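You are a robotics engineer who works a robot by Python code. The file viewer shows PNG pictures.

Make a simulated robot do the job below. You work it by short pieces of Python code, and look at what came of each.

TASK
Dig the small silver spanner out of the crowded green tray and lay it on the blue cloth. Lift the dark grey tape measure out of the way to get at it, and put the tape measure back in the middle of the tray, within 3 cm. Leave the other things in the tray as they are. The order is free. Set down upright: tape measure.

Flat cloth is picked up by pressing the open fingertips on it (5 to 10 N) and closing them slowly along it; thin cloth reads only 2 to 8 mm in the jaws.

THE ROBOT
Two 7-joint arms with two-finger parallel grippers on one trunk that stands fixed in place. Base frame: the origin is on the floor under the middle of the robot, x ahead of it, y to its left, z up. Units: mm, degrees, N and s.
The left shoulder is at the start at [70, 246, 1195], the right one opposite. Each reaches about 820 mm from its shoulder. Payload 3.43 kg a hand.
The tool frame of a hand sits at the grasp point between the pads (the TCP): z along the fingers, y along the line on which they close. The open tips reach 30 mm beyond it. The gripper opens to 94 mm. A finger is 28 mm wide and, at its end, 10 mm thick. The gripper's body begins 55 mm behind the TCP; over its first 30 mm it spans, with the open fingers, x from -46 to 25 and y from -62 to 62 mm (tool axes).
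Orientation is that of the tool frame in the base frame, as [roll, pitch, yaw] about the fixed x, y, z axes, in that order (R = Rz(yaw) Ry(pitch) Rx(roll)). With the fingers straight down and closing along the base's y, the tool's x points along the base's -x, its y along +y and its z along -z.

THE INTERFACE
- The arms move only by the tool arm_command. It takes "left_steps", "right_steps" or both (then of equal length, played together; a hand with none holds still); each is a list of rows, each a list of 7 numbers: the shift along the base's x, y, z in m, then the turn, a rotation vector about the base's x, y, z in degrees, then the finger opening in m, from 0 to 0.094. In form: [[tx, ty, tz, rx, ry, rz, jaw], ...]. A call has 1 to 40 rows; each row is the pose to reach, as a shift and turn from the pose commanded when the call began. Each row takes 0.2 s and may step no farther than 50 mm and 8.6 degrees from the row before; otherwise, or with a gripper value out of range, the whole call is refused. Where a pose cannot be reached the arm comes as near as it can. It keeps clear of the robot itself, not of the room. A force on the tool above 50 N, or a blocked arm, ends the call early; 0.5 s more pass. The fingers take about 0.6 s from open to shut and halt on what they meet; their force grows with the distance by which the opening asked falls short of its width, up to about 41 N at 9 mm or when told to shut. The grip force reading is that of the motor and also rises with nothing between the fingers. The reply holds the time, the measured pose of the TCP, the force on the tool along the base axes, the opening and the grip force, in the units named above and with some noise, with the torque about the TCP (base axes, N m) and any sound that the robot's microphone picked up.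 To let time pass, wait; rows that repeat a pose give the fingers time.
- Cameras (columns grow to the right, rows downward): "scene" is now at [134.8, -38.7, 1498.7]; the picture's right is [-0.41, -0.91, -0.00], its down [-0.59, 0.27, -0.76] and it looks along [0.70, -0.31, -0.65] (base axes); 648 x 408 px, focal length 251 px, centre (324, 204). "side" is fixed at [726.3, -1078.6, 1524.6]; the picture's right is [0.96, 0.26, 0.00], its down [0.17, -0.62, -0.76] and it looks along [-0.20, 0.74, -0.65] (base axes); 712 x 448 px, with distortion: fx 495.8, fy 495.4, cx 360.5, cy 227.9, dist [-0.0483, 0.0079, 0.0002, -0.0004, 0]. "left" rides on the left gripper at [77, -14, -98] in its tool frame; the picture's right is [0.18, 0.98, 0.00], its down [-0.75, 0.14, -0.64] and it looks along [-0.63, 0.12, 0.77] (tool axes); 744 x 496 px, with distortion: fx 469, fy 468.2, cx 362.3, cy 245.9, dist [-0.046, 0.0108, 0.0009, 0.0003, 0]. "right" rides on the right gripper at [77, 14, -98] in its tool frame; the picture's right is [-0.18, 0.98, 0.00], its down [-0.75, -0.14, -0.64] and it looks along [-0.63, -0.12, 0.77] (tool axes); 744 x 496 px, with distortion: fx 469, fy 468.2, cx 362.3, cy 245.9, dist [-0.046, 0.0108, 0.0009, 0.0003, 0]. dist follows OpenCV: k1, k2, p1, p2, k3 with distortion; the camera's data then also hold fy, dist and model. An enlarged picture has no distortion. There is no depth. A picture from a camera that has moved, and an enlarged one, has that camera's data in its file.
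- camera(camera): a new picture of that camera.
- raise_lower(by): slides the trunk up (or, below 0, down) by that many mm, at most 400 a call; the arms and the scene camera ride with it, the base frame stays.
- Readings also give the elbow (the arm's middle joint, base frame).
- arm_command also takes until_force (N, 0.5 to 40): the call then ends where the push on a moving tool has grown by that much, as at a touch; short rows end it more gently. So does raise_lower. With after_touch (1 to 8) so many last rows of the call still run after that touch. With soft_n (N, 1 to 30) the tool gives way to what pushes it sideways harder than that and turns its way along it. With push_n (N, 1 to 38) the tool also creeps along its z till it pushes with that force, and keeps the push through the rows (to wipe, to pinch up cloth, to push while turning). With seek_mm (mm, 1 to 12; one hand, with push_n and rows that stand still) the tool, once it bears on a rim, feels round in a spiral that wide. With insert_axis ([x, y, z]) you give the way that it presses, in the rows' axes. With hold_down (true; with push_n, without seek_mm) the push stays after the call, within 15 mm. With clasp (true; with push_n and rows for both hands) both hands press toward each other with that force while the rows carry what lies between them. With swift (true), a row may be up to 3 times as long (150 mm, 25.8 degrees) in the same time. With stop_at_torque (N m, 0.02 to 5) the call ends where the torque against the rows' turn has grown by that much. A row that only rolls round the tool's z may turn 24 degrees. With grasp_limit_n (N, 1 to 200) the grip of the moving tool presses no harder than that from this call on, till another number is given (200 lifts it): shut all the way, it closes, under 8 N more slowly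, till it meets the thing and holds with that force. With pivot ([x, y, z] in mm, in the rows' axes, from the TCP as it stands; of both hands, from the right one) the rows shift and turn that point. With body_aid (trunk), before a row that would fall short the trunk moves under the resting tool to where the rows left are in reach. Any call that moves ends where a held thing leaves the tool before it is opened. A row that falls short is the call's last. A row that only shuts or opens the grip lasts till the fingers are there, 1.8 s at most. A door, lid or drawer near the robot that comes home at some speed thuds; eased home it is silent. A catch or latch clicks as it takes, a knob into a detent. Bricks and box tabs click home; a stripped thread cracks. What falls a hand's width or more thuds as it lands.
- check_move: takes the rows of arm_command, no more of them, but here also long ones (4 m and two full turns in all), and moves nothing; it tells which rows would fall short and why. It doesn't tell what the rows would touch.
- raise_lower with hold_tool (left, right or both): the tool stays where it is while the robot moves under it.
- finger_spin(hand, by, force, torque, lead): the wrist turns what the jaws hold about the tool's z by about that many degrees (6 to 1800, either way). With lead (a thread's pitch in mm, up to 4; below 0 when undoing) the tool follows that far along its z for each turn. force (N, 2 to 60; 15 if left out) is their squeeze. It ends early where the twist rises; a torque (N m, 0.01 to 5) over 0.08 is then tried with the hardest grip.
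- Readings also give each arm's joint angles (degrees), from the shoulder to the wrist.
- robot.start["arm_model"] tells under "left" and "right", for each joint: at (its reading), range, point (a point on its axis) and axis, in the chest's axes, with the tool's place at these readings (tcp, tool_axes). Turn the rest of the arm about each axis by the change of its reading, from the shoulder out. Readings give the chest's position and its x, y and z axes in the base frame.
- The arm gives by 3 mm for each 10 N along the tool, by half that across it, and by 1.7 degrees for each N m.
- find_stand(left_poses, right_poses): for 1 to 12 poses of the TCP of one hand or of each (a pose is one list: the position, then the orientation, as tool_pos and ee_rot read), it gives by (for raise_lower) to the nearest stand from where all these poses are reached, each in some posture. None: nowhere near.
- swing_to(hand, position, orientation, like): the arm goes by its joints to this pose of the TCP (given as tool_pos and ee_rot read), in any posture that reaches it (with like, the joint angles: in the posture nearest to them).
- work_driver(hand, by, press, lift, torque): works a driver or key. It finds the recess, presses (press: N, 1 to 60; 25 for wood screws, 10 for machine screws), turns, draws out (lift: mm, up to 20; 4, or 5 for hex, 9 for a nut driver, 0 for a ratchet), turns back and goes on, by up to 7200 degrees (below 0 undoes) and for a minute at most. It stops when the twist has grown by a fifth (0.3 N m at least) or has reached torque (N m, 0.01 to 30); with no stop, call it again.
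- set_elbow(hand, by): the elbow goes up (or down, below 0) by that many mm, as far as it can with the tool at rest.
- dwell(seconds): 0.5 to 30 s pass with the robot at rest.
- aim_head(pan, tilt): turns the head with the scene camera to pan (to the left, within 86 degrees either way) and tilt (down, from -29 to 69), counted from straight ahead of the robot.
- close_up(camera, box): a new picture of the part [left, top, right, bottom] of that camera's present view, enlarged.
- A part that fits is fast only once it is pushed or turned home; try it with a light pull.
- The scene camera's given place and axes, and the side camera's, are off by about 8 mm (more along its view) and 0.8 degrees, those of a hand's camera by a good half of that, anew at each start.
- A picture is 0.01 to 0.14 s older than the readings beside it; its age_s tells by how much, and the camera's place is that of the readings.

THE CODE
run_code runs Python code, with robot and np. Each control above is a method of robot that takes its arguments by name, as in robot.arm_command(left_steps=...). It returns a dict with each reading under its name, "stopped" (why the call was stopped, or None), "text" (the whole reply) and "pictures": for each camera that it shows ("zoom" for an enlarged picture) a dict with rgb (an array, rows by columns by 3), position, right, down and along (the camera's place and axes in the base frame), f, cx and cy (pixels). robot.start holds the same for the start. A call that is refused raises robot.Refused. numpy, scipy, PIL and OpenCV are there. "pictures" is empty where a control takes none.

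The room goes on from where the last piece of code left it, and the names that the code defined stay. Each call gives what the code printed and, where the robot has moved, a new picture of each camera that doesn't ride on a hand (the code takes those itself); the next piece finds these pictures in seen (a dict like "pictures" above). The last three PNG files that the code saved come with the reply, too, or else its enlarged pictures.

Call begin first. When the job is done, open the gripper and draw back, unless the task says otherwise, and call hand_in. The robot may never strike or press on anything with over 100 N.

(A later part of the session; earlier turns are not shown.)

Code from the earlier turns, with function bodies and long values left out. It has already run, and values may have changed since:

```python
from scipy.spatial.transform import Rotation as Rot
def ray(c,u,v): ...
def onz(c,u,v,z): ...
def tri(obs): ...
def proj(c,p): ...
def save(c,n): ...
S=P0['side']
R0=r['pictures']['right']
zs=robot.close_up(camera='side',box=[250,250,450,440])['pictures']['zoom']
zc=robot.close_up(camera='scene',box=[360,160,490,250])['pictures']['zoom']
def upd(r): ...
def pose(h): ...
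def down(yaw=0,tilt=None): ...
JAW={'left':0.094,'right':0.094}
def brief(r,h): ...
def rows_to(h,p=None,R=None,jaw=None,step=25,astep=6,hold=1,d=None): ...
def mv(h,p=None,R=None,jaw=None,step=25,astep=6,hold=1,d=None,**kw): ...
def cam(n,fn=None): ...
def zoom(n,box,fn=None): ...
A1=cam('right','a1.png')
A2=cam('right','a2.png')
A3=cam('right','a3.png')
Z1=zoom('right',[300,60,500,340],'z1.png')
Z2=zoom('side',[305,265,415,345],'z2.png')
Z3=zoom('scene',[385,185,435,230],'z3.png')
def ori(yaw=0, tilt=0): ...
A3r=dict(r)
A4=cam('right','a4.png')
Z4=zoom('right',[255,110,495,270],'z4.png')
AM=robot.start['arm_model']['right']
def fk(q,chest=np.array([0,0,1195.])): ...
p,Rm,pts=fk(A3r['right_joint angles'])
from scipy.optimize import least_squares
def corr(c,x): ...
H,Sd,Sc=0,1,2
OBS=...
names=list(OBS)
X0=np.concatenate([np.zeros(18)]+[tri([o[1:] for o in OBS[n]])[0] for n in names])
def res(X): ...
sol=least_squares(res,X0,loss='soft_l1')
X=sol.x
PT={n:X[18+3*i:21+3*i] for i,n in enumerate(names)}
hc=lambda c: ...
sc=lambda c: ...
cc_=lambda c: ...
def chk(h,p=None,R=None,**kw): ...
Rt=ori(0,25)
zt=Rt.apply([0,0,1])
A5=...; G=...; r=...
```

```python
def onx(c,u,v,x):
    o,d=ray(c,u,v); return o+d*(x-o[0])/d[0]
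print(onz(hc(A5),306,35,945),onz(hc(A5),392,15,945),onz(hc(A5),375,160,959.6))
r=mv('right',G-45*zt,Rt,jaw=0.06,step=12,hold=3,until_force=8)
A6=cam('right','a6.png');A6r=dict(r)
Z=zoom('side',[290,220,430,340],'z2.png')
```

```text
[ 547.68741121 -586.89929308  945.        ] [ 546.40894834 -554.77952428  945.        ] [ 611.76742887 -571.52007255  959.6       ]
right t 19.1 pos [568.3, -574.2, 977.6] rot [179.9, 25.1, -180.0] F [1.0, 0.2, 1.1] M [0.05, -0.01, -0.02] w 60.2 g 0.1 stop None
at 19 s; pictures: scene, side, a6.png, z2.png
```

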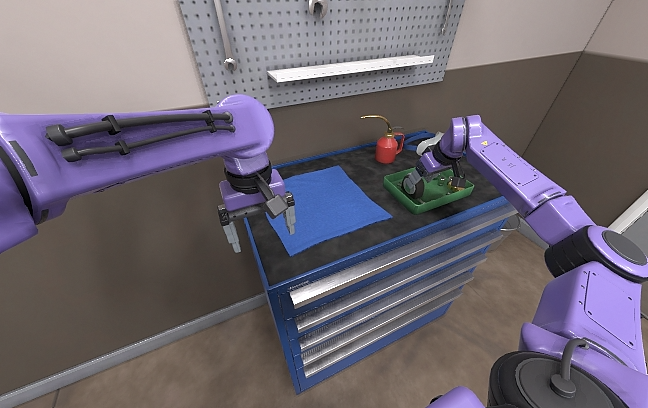

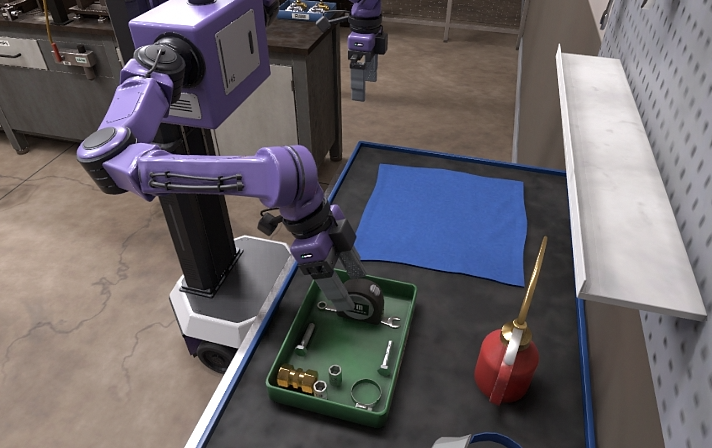

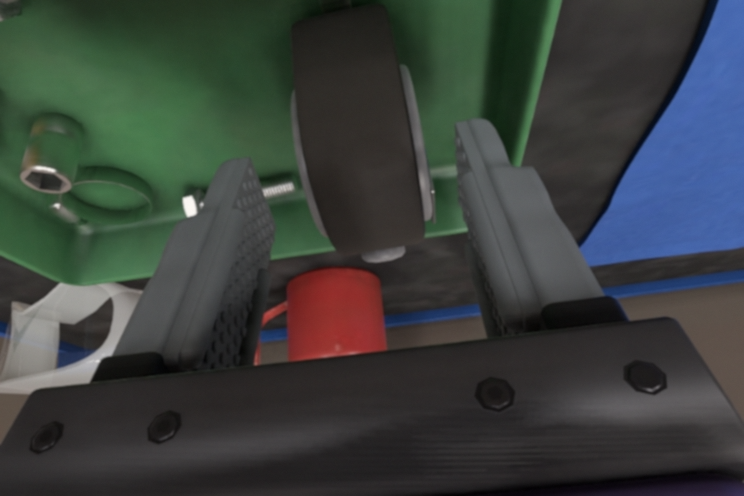

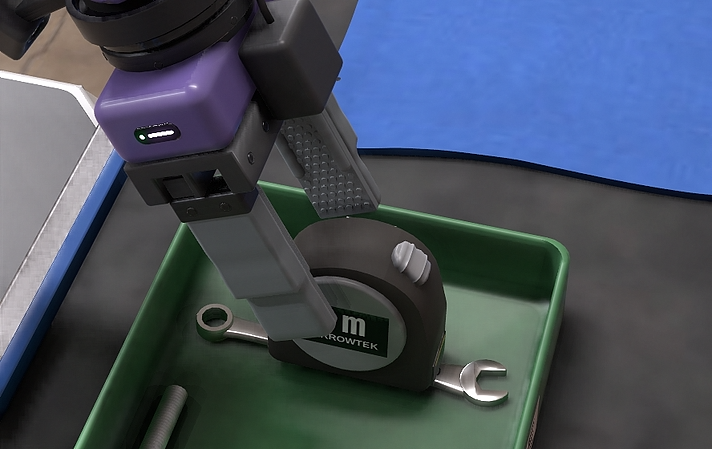

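```python
G=np.array([587.0,-572.8,939.])
r=mv('right',G,Rt,step=10,hold=2,until_force=6)
if r['stopped'] is None:
    A7=cam('right','a6.png')
    r=mv('right',d=[0,0,0],jaw=0.046,hold=1)
    r=mv('right',d=[0,0,0],jaw=0.0,hold=4,grasp_limit_n=20)
    print(r['text'])
    A8=cam('right','a7.png')
    Z=zoom('side',[290,220,430,340],'z2.png')
```

```text
right t 21.4 pos [587.8, -574.1, 938.7] rot [179.9, 25.1, -180.0] F [-0.1, 1.0, -0.2] M [0.02, -0.04, -0.01] w 60.2 g 0.0 stop None
right t 22.2 pos [586.3, -575.0, 939.0] rot [179.9, 25.1, -180.0] F [0.9, -0.7, 0.3] M [0.03, 0.01, 0.01] w 45.9 g 0.0 stop None
right t 24.4 pos [586.5, -573.7, 938.5] rot [179.9, 25.1, 179.9] F [0.0, -1.0, -0.1] M [-0.01, 0.01, -0.03] w 36.2 g 19.8 stop None
t: 24.4
left_tool_pos: [464.9, -74.9, 1073.1]
left_ee_rot: [179.9, 0.0, 179.9]
left_force: [-0.8, 0.1, -0.3]
left_mean force: [0.06, -0.05, 0.06]
left_moment: [0.02, 0.0, 0.02]
left_width: 94.3
left_gripper_force: 0.0
left_joint angles: [148.6, -13.4, 42.3, 74.9, 13.2, -87.4, 71.8]
left_elbow: [231.1, 159.2, 1332.4]
right_tool_pos: [586.5, -573.7, 938.5]
right_ee_rot: [179.9, 25.1, 179.9]
right_force: [0.0, -1.0, -0.1]
right_mean force: [-0.35, -0.14, -0.06]
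right_moment: [-0.01, 0.01, -0.03]
right_width: 36.2
right_gripper_force: 19.8
right_joint angles: [65.0, 72.4, 124.3, 70.0, 57.0, 85.6, 149.7]
right_elbow: [176.3, -516.2, 1075.3]
right joints allow a turn about the tool's z of: [20.0, -320.0]
trunk travel left (down, up): [-685.0, 155.0]
chest position: [0.5, -0.6, 1105.9]
chest axes: [[1.0, 0.0, -0.0004], [0.0, 1.0, 0.0006], [0.0004, -0.0006, 1.0]]
head pan, tilt: [-24.3, 40.2]
at 24 s; pictures: scene, side, a6.png, a7.png, z2.png
```

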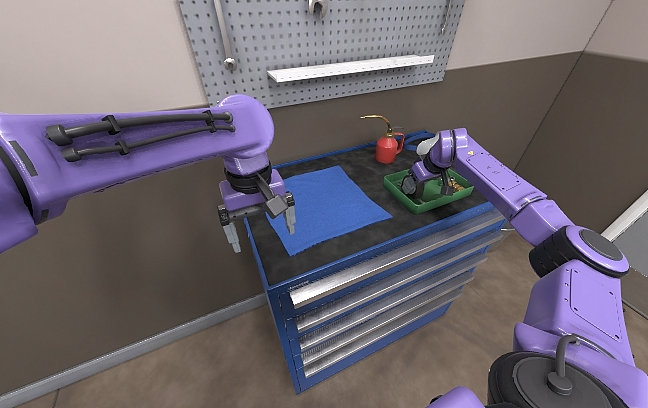

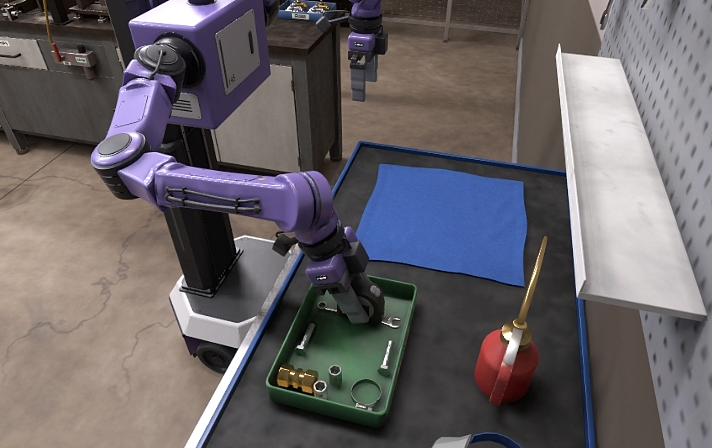

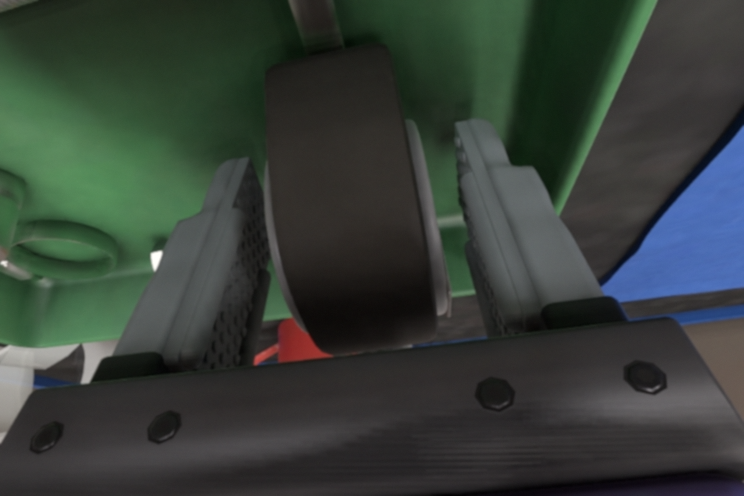

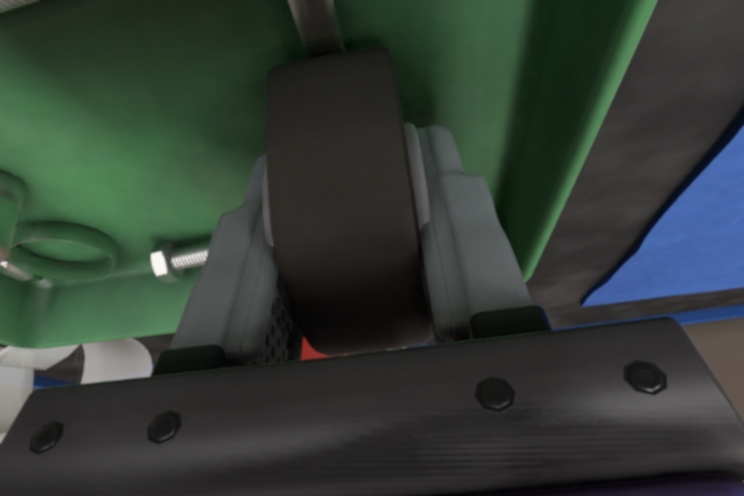

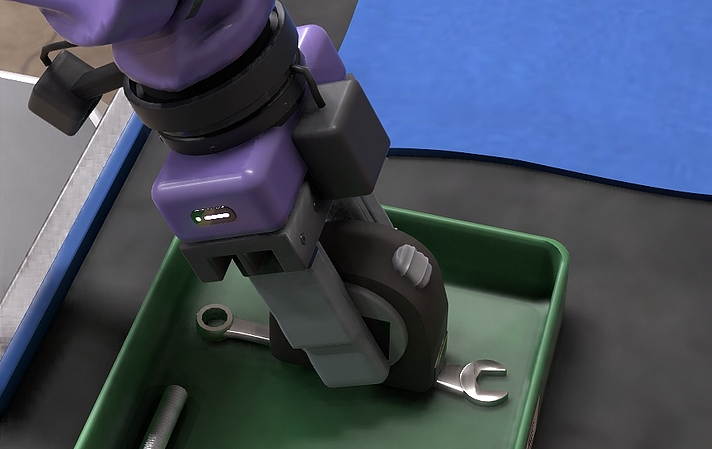

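```python
Gp=pose('right')[0].copy()
r=mv('right',d=[0,0,12],step=4,hold=0)
r=mv('right',d=[0,0,48],step=12,hold=3); print(r.get('right_mean force'))
Z=zoom('side',[290,200,430,340],'z1.png')
if chk('right',[584,-638,999],Rt):
    r=mv('right',[584,-638,999],Rt,step=12,hold=3); print(r.get('right_mean force'))
    Z=zoom('side',[260,240,440,430],'z2.png')
    A9=cam('right','a7.png')
```

```text
right t 25.4 pos [587.1, -575.6, 951.8] rot [179.9, 25.1, -180.0] F [-0.6, 0.5, -2.3] M [0.02, 0.05, -0.02] w 36.2 g 20.2 stop None
right t 27.2 pos [586.6, -573.3, 999.2] rot [179.9, 25.0, 179.8] F [-0.5, -0.9, -2.0] M [0.0, -0.01, 0.0] w 36.2 g 20.2 stop None
[0.26, 0.17, -2.36]
check: every row is in reach
right t 29.0 pos [584.6, -638.1, 999.0] rot [179.9, 25.0, 179.9] F [0.9, 0.7, -2.8] M [0.04, -0.01, 0.02] w 36.2 g 20.2 stop None
[0.33, -0.11, -2.54]
at 29 s; pictures: scene, side, z1.png, z2.png, a7.png
```

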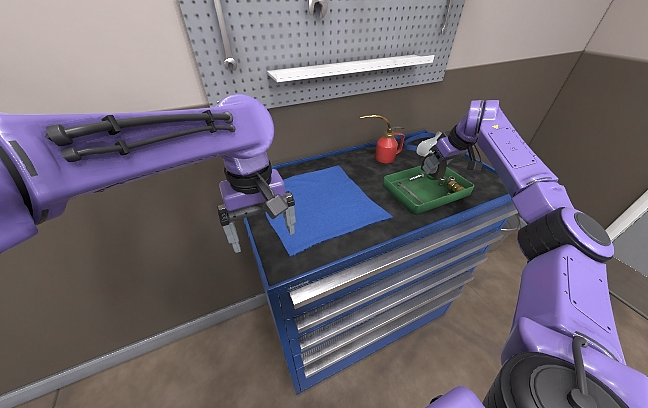

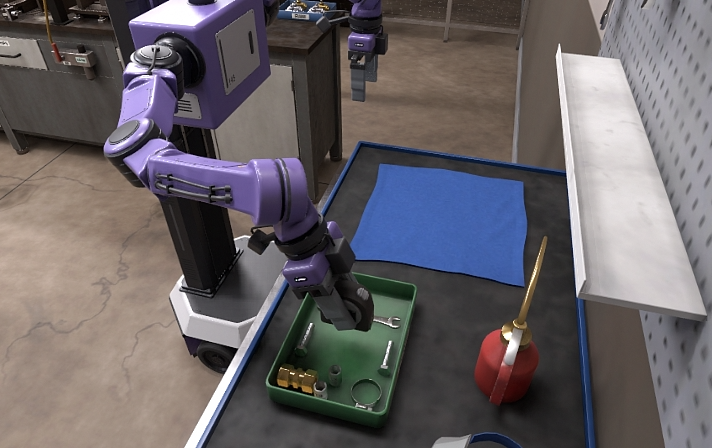

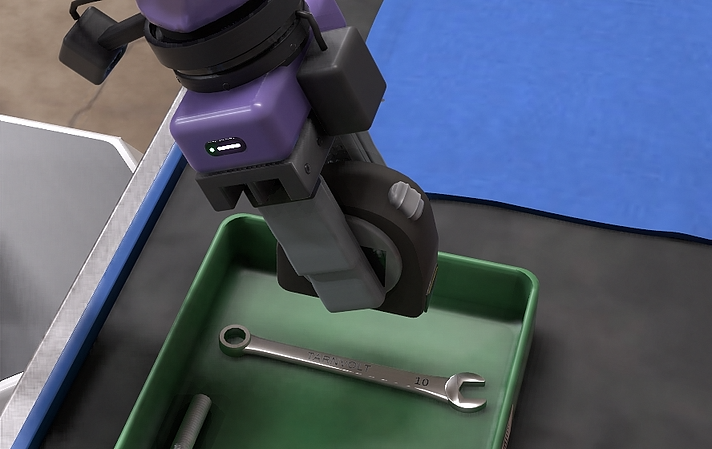

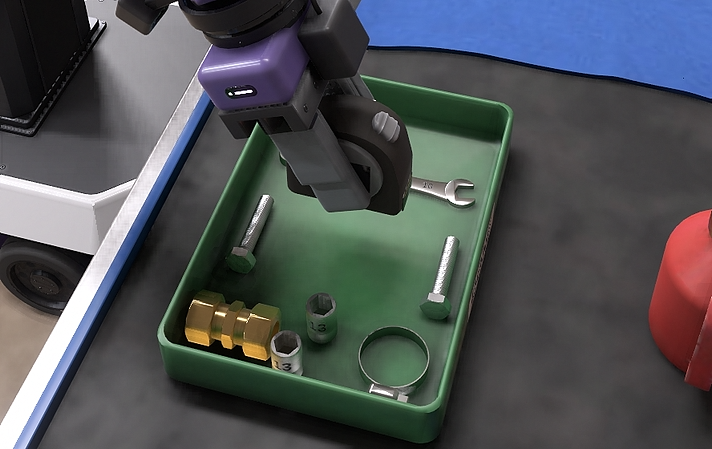

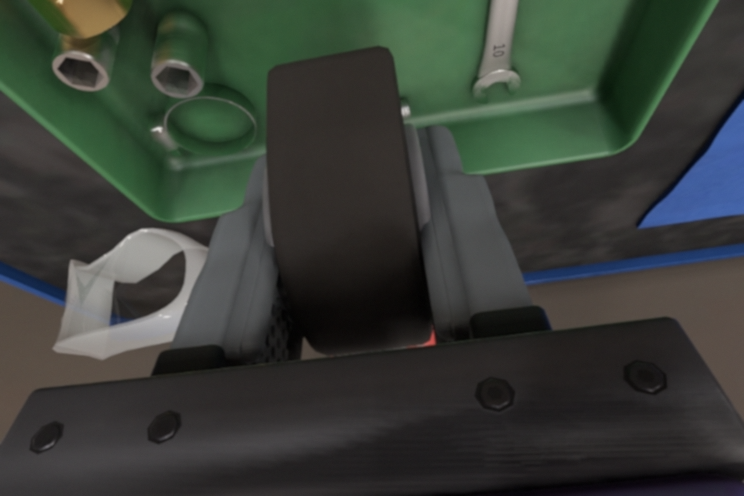

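```python
r=mv('right',[584,-638,946],Rt,step=10,hold=2,until_force=5)
if r['stopped'] is None:
    r=mv('right',[584,-638,928],Rt,step=1.0,hold=0,until_force=3)
    r=upd(robot.dwell(seconds=0.6)); brief(r,'right'); print(r.get('right_mean force'))
    Z=zoom('side',[280,270,420,390],'z2.png')
    A9=cam('right','a7.png')
```

```text
right t 31.8 pos [583.4, -638.8, 946.2] rot [179.9, 25.0, 179.8] F [-0.6, -0.2, -2.3] M [-0.03, 0.01, -0.01] w 36.2 g 19.8 stop None
right t 35.7 pos [584.4, -638.7, 932.9] rot [-179.8, 25.2, -179.4] F [-0.6, 0.1, -2.0] M [0.01, -0.04, 0.0] w 36.2 g 20.3 stop stopped in row 17 (right hand): the force on the tool changed by as much as was asked; the commanded pose now lies on the row's line, as far along as the tool got
right t 36.3 pos [584.5, -638.8, 932.9] rot [-179.7, 25.2, -179.4] F [1.3, 0.3, -2.0] M [0.04, -0.02, -0.01] w 36.2 g 20.2 stop None
[-0.25, 0.56, -1.39]
at 36 s; pictures: scene, side, z2.png, a7.png
```

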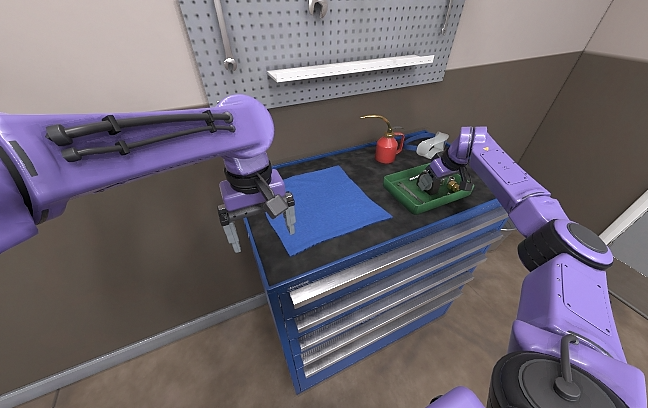

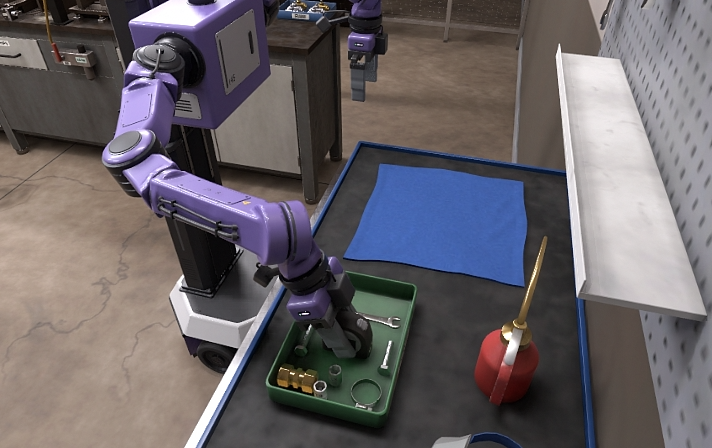

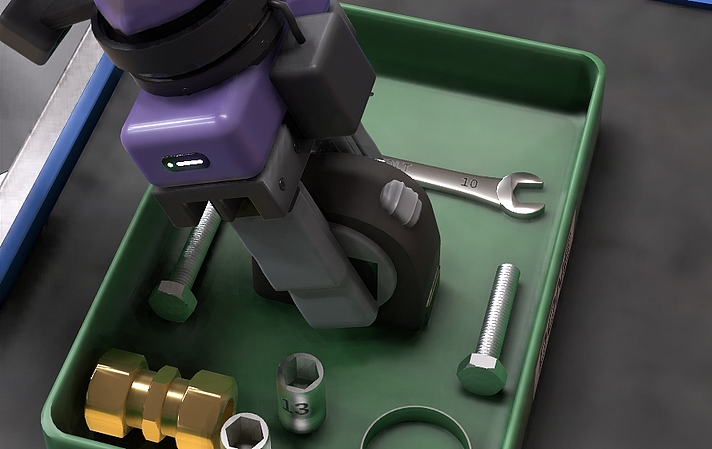

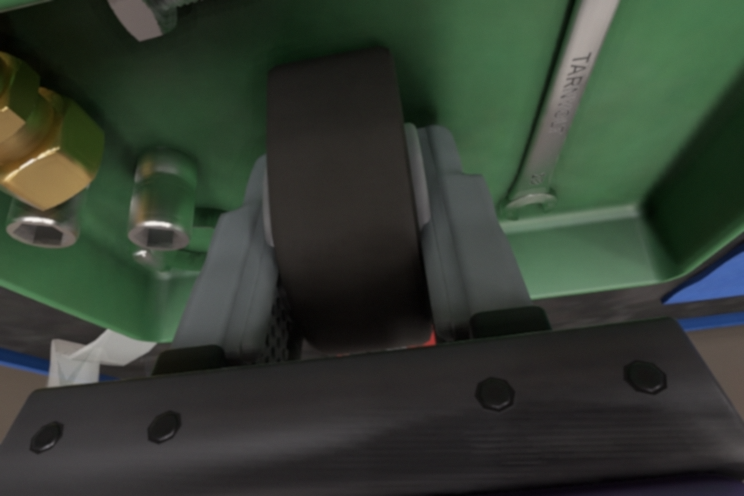

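```python
r=mv('right',d=[0,0,-0.6],hold=3); print(r.get('right_mean force'))
rows=[[0,0,0,0,0,0,j] for j in (0.034,0.038,0.042,0.046,0.050,0.050,0.050)]
r=upd(robot.arm_command(right_steps=rows)); JAW['right']=0.05; brief(r,'right')
A10=cam('right','a6.png')
r=mv('right',d=-zt*75,step=7,hold=1,until_force=6)
r=mv('right',d=[-10,0,40],step=15,hold=2)
Z=zoom('side',[260,250,440,430],'z2.png')
A11=cam('right','a7.png')
```

```text
right t 37.1 pos [584.4, -637.1, 934.2] rot [-179.7, 25.2, -179.5] F [-0.2, -1.0, -0.9] M [-0.01, -0.03, -0.06] w 36.2 g 20.1 stop None
[0.32, -0.4, -1.3]
right t 38.9 pos [584.4, -637.5, 933.7] rot [-179.8, 25.3, -179.5] F [-0.6, -0.9, 0.5] M [0.01, -0.02, -0.01] w 50.0 g 0.1 stop None
right t 42.7 pos [551.6, -636.6, 1000.6] rot [-179.8, 25.3, -179.5] F [0.8, 0.1, -0.7] M [0.01, 0.0, -0.02] w 50.0 g 0.1 stop None
right t 43.9 pos [540.9, -638.4, 1040.8] rot [-179.8, 25.3, -179.5] F [0.0, -0.5, -0.3] M [0.01, 0.03, -0.01] w 50.0 g 0.1 stop None
at 44 s; pictures: scene, side, a6.png, z2.png, a7.png
```

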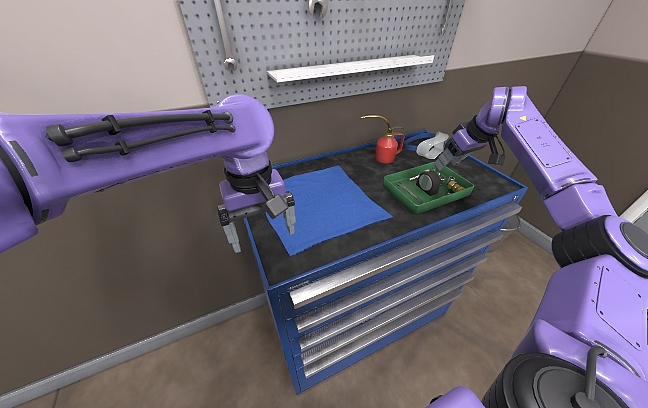

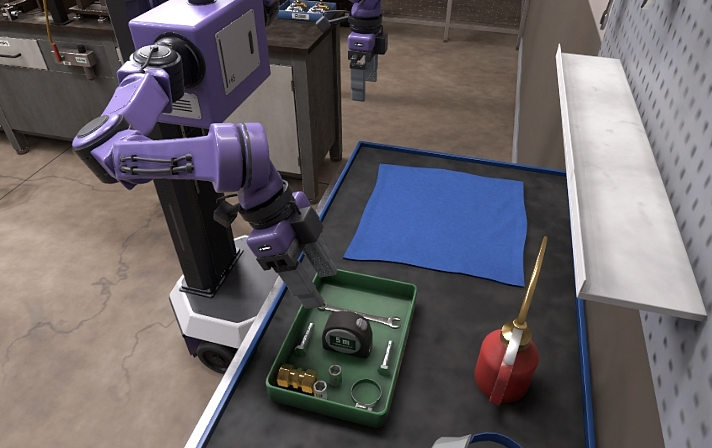

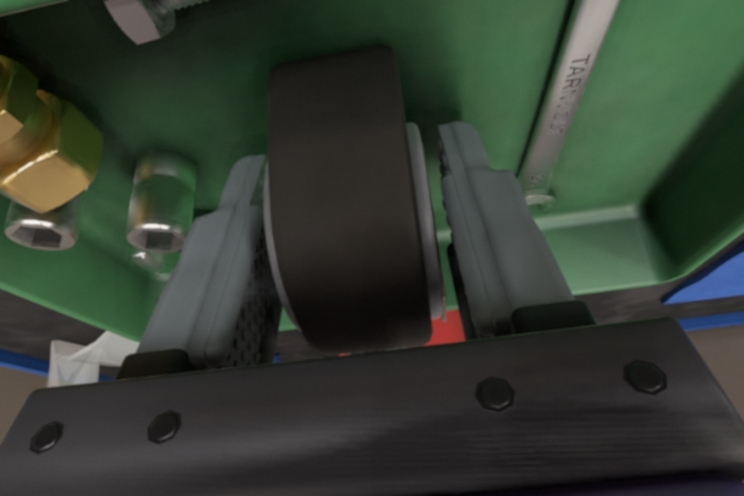

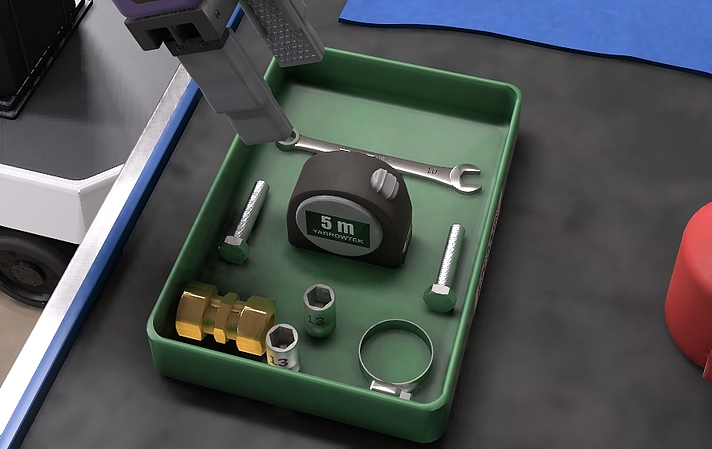

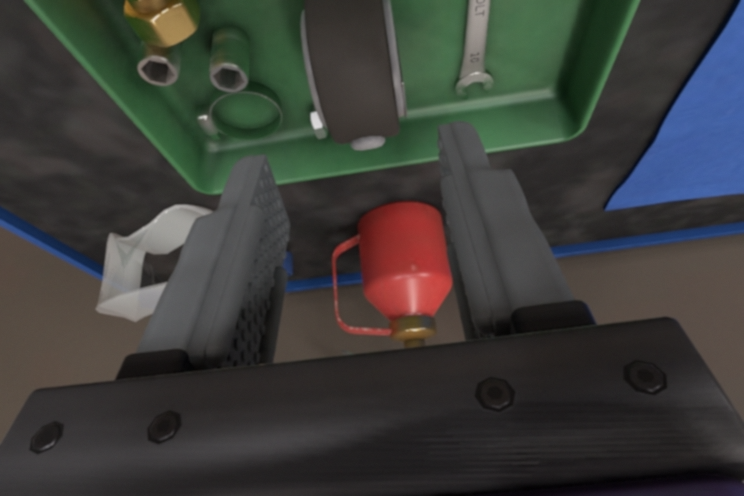

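```python
Rs=ori(0,2)
r=mv('right',[545,-574,1035],ori(0,15),jaw=0.026,step=20)
if chk('right',[578,-573,1005],Rs):
    r=mv('right',[578,-573,1005],Rs,step=12,astep=4,hold=3); print(r['text'])
    chk('right',[587,-573,919],Rs,step=10)
    A12=cam('right','a7.png')
    Z=zoom('side',[280,220,440,380],'z2.png')
```

```text
right t 45.4 pos [545.6, -574.0, 1034.6] rot [180.0, 14.7, 179.9] F [-0.5, 0.3, 0.5] M [0.02, 0.01, 0.02] w 26.2 g 0.0 stop None
check: every row is in reach
right t 46.8 pos [577.7, -573.1, 1005.2] rot [180.0, 2.1, -179.9] F [0.8, -0.2, 0.2] M [0.02, -0.01, -0.01] w 26.2 g 0.0 stop None
t: 46.8
left_tool_pos: [464.3, -74.8, 1073.4]
left_ee_rot: [179.9, 0.0, 179.9]
left_force: [0.1, 0.7, 0.0]
left_mean force: [0.08, -0.07, -0.19]
left_moment: [-0.02, 0.01, 0.0]
left_width: 94.3
left_gripper_force: 0.1
left_joint angles: [148.6, -13.4, 42.3, 74.9, 13.2, -87.4, 71.8]
left_elbow: [231.1, 159.2, 1332.4]
right_tool_pos: [577.7, -573.1, 1005.2]
right_ee_rot: [180.0, 2.1, -179.9]
right_force: [0.8, -0.2, 0.2]
right_mean force: [0.25, -0.45, 0.14]
right_moment: [0.02, -0.01, -0.01]
right_width: 26.2
right_gripper_force: 0.0
right_joint angles: [94.0, 54.4, 103.7, 41.5, 34.8, 125.8, 121.7]
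right_elbow: [261.0, -463.5, 1126.5]
right joints allow a turn about the tool's z of: [60.0, -300.0]
trunk travel left (down, up): [-687.0, 153.0]
chest position: [-0.1, -0.5, 1105.9]
chest axes: [[1.0, 0.0, 0.0002], [0.0, 1.0, 0.0004], [-0.0002, -0.0004, 1.0]]
head pan, tilt: [-24.3, 40.2]
check: every row is in reach
at 47 s; pictures: scene, side, a7.png, z2.png
```

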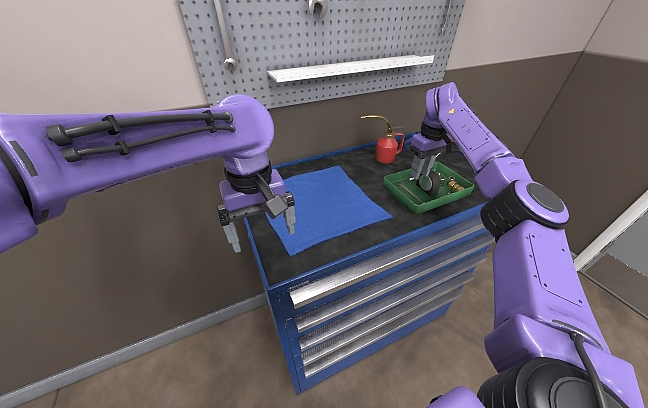

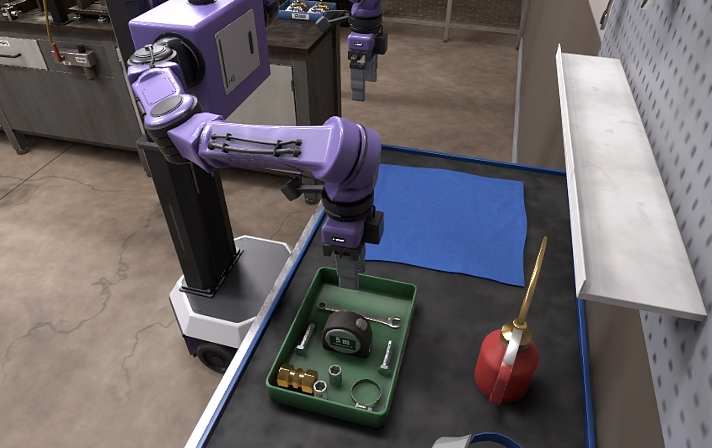

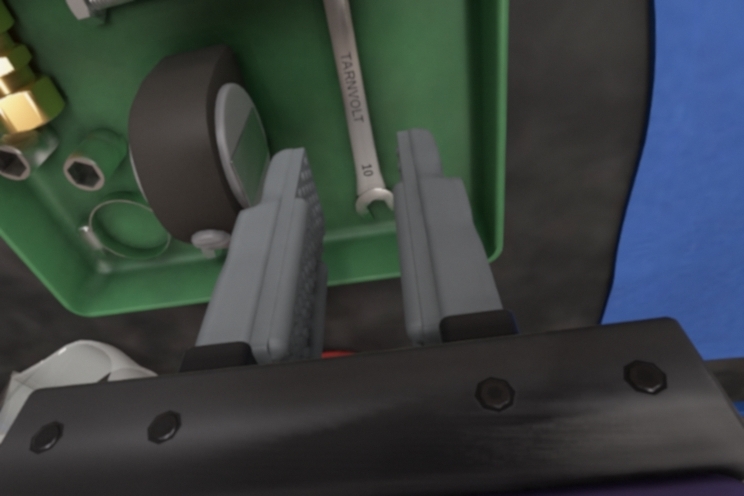

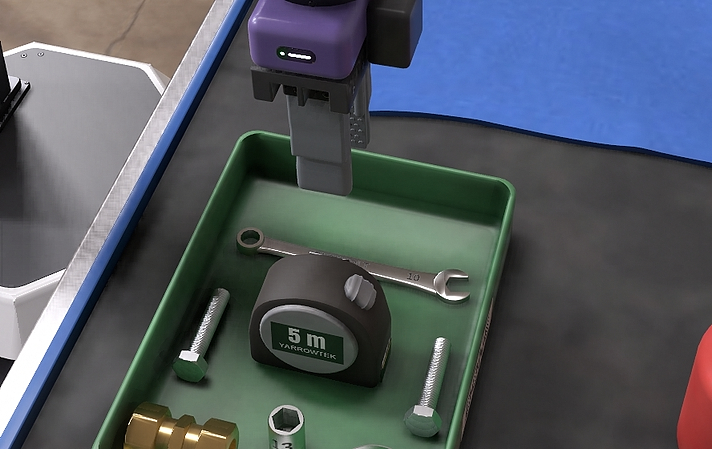

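```python
for u,v in [(337,5),(353,88),(368,170)]: print(onz(hc(A12),u,v,896), onz(A12,u,v,896))
r=mv('right',[587,-573,975],ori(0,1),step=10,hold=0)
r=mv('right',[588,-573,935],ori(0,1),step=6,hold=3,until_force=5)
A13=cam('right','a7.png');A13r=dict(r)
Z=zoom('side',[290,240,430,370],'z2.png')
Z=zoom('scene',[390,140,470,210],'z3.png')
```

```text
[ 546.23414761 -574.19414538  896.        ] [ 547.30407108 -575.95624874  896.        ]
[ 581.35743256 -574.63359429  896.        ] [ 583.10124864 -576.48392627  896.        ]
[ 625.02689112 -575.55595864  896.        ] [ 627.6371007  -577.52370944  896.        ]
right t 48.1 pos [587.9, -572.6, 974.6] rot [180.0, 0.8, -180.0] F [0.9, 0.1, -0.2] M [0.03, 0.01, 0.01] w 26.2 g 0.0 stop None
right t 50.4 pos [587.0, -573.9, 935.0] rot [180.0, 0.9, -180.0] F [0.6, -0.7, 0.4] M [0.0, 0.02, 0.03] w 26.2 g 0.1 stop None
at 50 s; pictures: scene, side, a7.png, z2.png, z3.png
```

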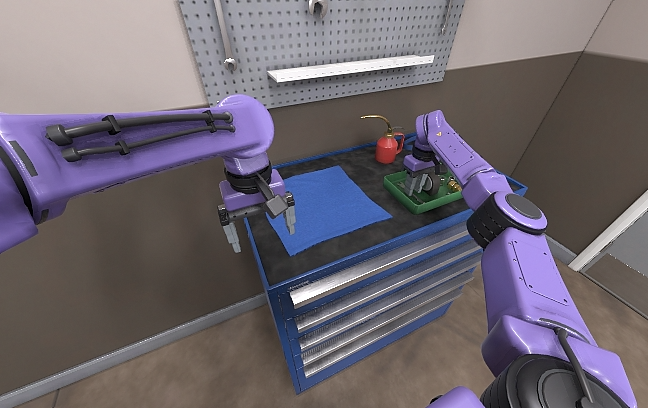

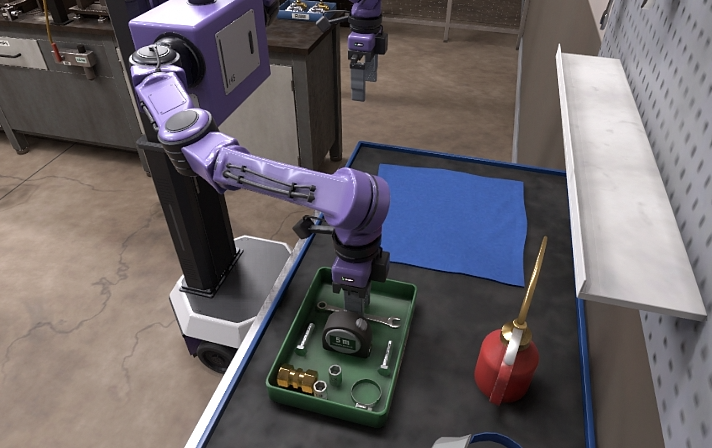

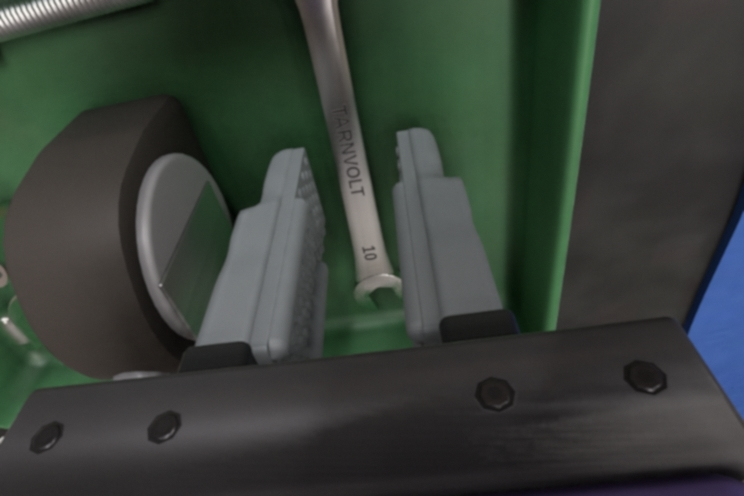

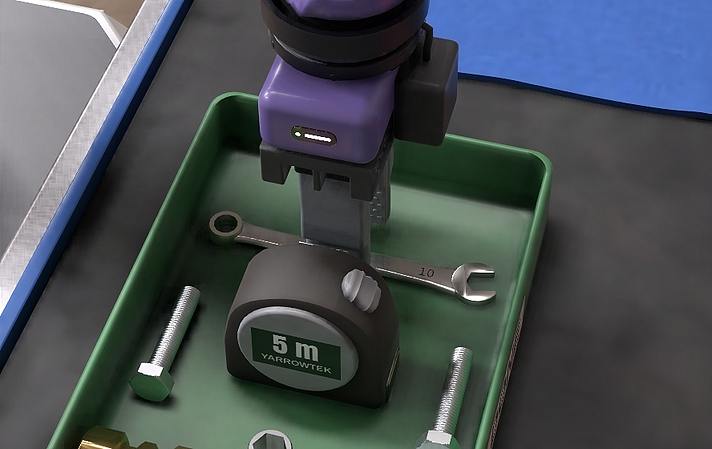

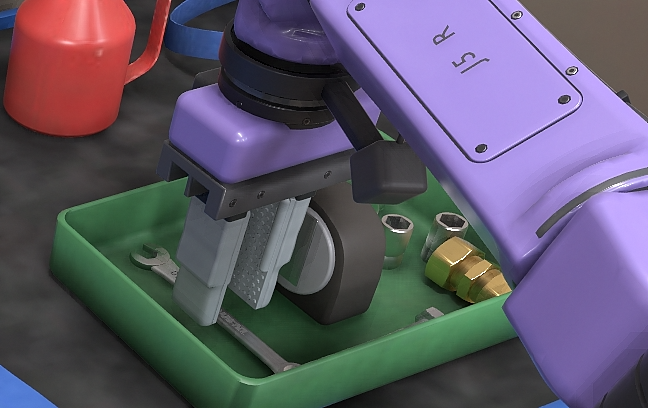

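```python
r=mv('right',[588,-574.3,915],ori(0,0.5),step=1.0,hold=0,until_force=3)
r=upd(robot.dwell(seconds=0.6)); brief(r,'right'); print(r.get('right_mean force'))
A14=cam('right','a7.png')
Z=zoom('scene',[390,150,460,210],'z3.png')
```

```text
right t 54.1 pos [589.3, -572.5, 924.5] rot [180.0, 0.8, -180.0] F [0.3, -1.1, 1.3] M [-0.01, 0.01, 0.03] w 26.2 g 0.1 stop stopped in row 16 (right hand): the force on the tool changed by as much as was asked; the commanded pose now lies on the row's line, as far along as the tool got
right t 54.7 pos [589.3, -572.6, 924.5] rot [180.0, 0.9, -180.0] F [-0.6, 0.1, 0.4] M [0.01, -0.01, 0.03] w 26.2 g 0.4 stop None
[-0.48, 0.25, 0.77]
at 55 s; pictures: scene, side, a7.png, z3.png
```

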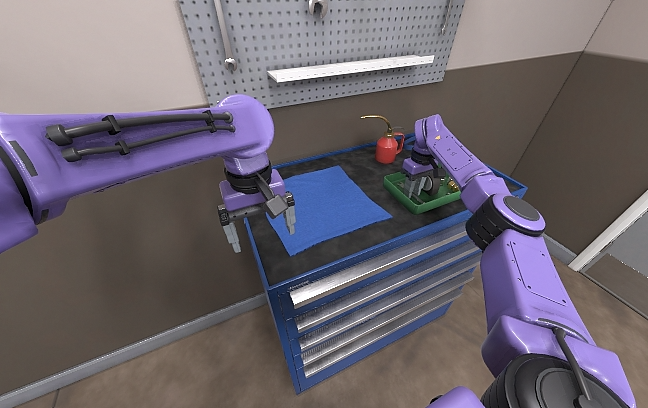

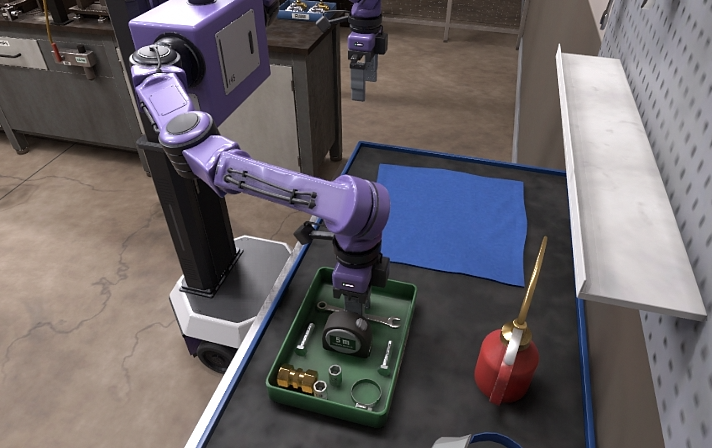

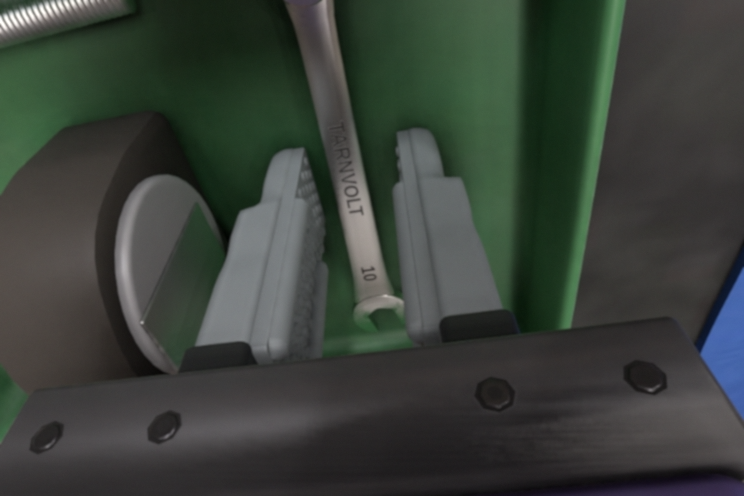

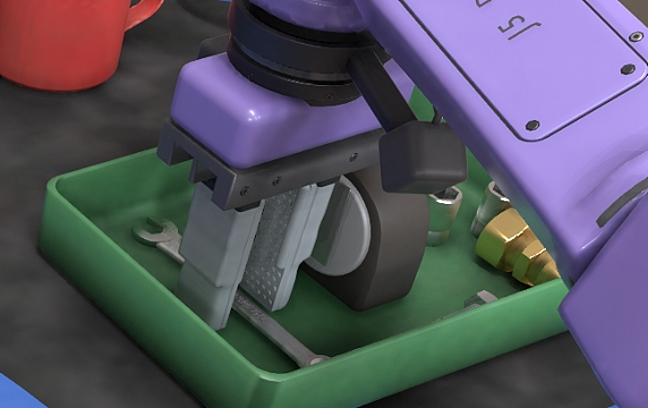

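```python
rows=[[0,-0.0008,0,0,0,0,j] for j in (0.022,0.018,0.014,0.010,0.006,0.0,0.0,0.0,0.0)]
r=upd(robot.arm_command(right_steps=rows,grasp_limit_n=25)); JAW['right']=0.0; brief(r,'right'); print(r.get('right_mean force'))
A15=cam('right','a6.png')
r=mv('right',d=[0,0,14],step=2.5,hold=3); print(r.get('right_mean force'))
A16=cam('right','a7.png')
Z=zoom('scene',[390,150,460,210],'z3.png')
```

```text
right t 56.9 pos [588.9, -572.5, 922.9] rot [179.9, 0.8, 179.9] F [0.3, 0.1, 1.1] M [0.0, -0.01, 0.0] w 10.0 g 22.1 stop None
[-0.06, 0.03, 0.53]
right t 58.8 pos [586.9, -573.8, 937.6] rot [180.0, 0.8, 179.9] F [-0.1, 0.5, 0.2] M [-0.03, 0.01, -0.02] w 10.0 g 21.4 stop None
[-0.04, 0.04, -0.57]
at 59 s; pictures: scene, side, a6.png, a7.png, z3.png
```

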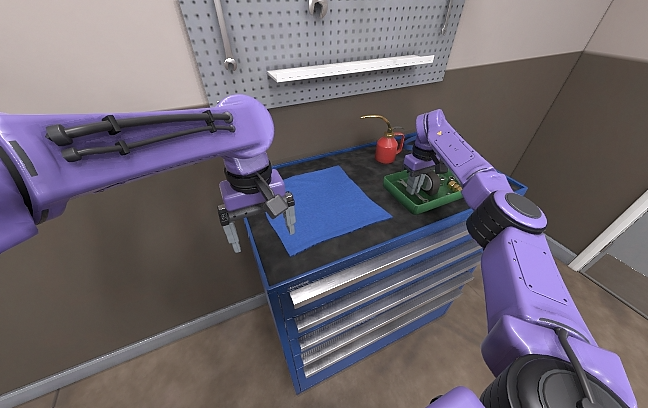

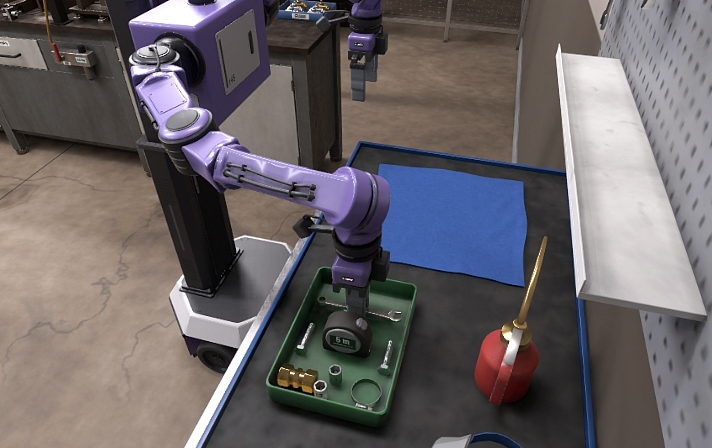

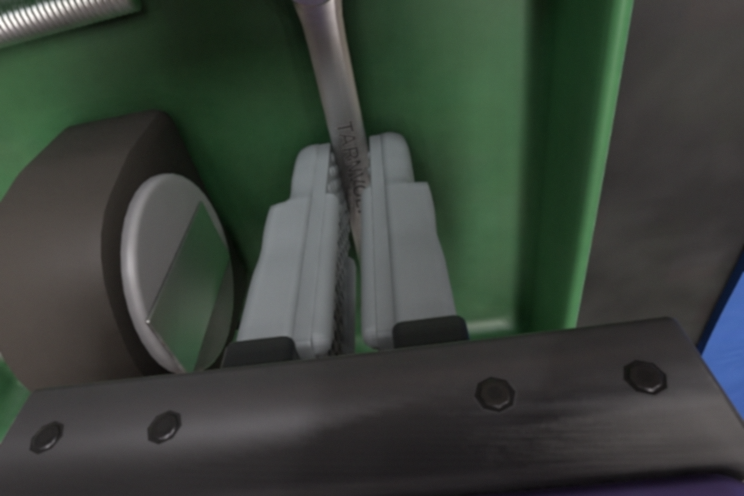

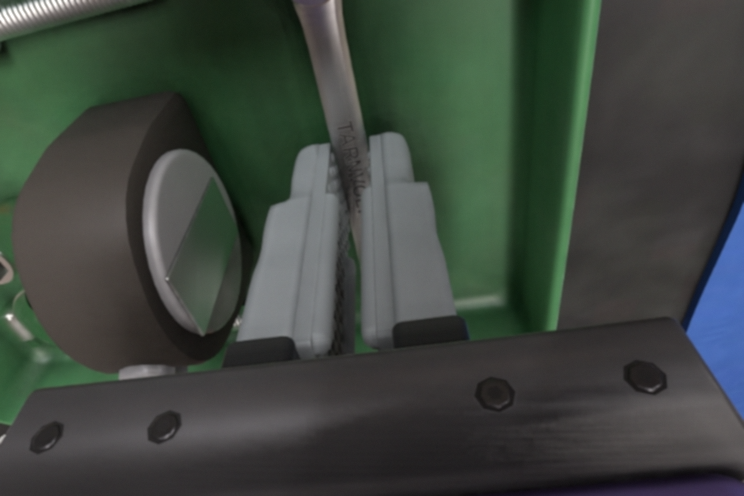

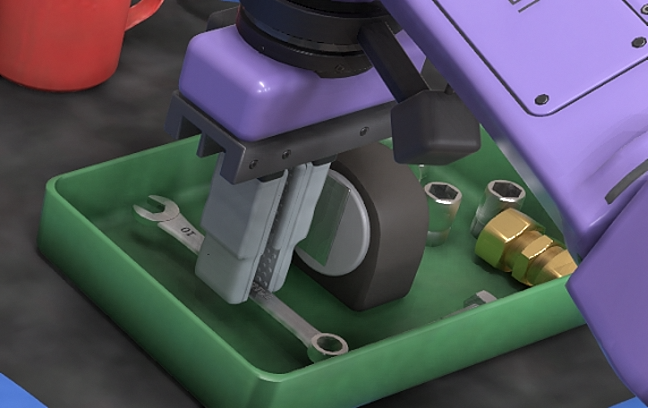

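```python
cs=np.array([onz(sc(S),u,v,891) for u,v in [(344,258),(380,164),(524,181),(524,286)]]); print(cs.round(), cs.mean(0))
Rs=pose('right')[1]
r=mv('right',[585,-572,995],Rs,step=8,hold=1)
T=np.array([min(cs.mean(0)[0],650),cs.mean(0)[1]-10,990])
if r['right_width']>8 and chk('right',T,Rs):
    r=mv('right',T,Rs,step=14,hold=3); print(r['text'])
    chk('right',[T[0],T[1],915],Rs)
    A17=cam('right','a7.png')
```

```text
[[ 527. -452.  891.]
 [ 519. -130.  891.]
 [ 844. -112.  891.]
 [ 848. -438.  891.]] [ 684.28126933 -282.66309547  891.        ]
right t 60.9 pos [587.1, -572.5, 995.5] rot [180.0, 0.8, 179.9] F [0.4, 1.4, 0.0] M [-0.02, 0.01, -0.01] w 10.0 g 22.4 stop None
check: every row is in reach
right t 65.7 pos [649.4, -292.4, 989.2] rot [180.0, 0.8, 179.9] F [-1.2, 0.5, 0.2] M [-0.02, -0.01, 0.04] w 10.0 g 22.2 stop None
t: 65.7
left_tool_pos: [464.7, -74.8, 1073.2]
left_ee_rot: [179.9, 0.0, 179.9]
left_force: [0.7, 0.2, -0.4]
left_mean force: [-0.25, 0.16, -0.25]
left_moment: [0.02, -0.01, -0.01]
left_width: 94.3
left_gripper_force: 0.1
left_joint angles: [148.6, -13.4, 42.3, 74.9, 13.2, -87.4, 71.8]
left_elbow: [231.1, 159.2, 1332.4]
right_tool_pos: [649.4, -292.4, 989.2]
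right_ee_rot: [180.0, 0.8, 179.9]
right_force: [-1.2, 0.5, 0.2]
right_mean force: [0.44, 0.11, -0.57]
right_moment: [-0.02, -0.01, 0.04]
right_width: 10.0
right_gripper_force: 22.2
right_joint angles: [90.3, 32.7, 104.4, 53.8, 36.6, 126.3, 155.5]
right_elbow: [327.1, -377.9, 1112.5]
right joints allow a turn about the tool's z of: [20.0, -330.0]
trunk travel left (down, up): [-687.0, 153.0]
chest position: [0.3, -0.5, 1105.9]
chest axes: [[1.0, 0.0, -0.0002], [0.0, 1.0, 0.0004], [0.0002, -0.0004, 1.0]]
head pan, tilt: [-24.3, 40.2]
check: every row is in reach
at 66 s; pictures: scene, side, a7.png
```

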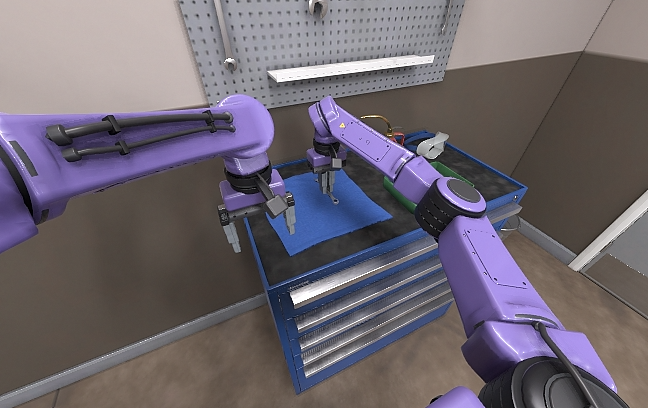

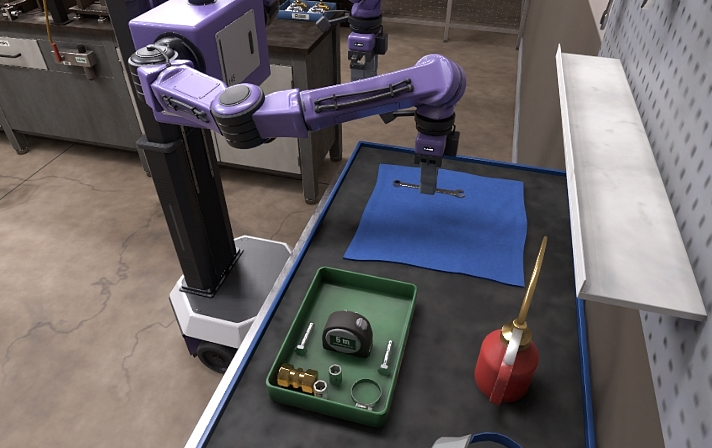

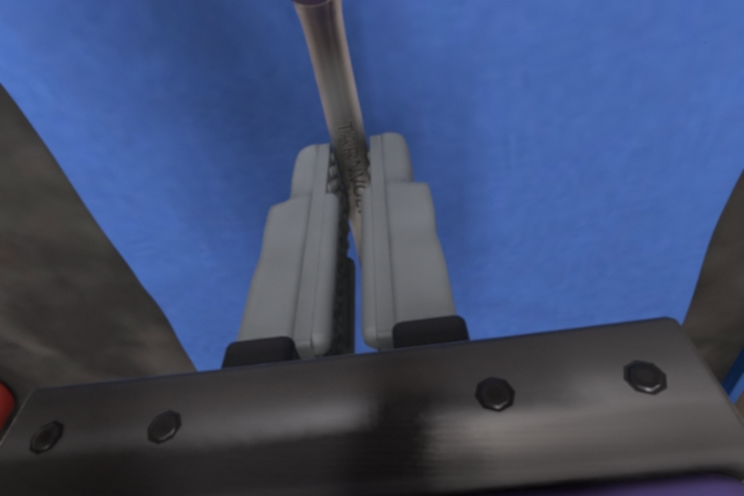

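```python
r=mv('right',[660,-292,935],Rs,step=9,hold=2,until_force=5)
if r['stopped'] is None:
    r=mv('right',[660,-292,914],Rs,step=1.0,hold=0,until_force=2.5)
    r=upd(robot.dwell(seconds=0.6)); brief(r,'right'); print(r.get('right_mean force'))
Z=zoom('side',[370,160,500,260],'z2.png')
A18=cam('right','a7.png')
```

```text
right t 68.5 pos [660.4, -292.4, 935.0] rot [179.9, 0.8, 179.9] F [-0.2, 0.8, -0.6] M [0.02, 0.01, 0.04] w 10.0 g 22.0 stop None
right t 71.9 pos [660.2, -292.4, 925.1] rot [180.0, 0.8, 179.9] F [-0.1, 0.3, 2.4] M [-0.02, 0.0, 0.02] w 10.0 g 21.9 stop stopped in row 15 (right hand): the force on the tool changed by as much as was asked; the commanded pose now lies on the row's line, as far along as the tool got
right t 72.5 pos [660.2, -292.4, 925.1] rot [180.0, 0.8, 179.9] F [0.8, -0.6, 1.6] M [-0.02, 0.01, -0.01] w 10.0 g 22.6 stop None
[-0.03, -0.08, 1.25]
at 73 s; pictures: scene, side, z2.png, a7.png
```

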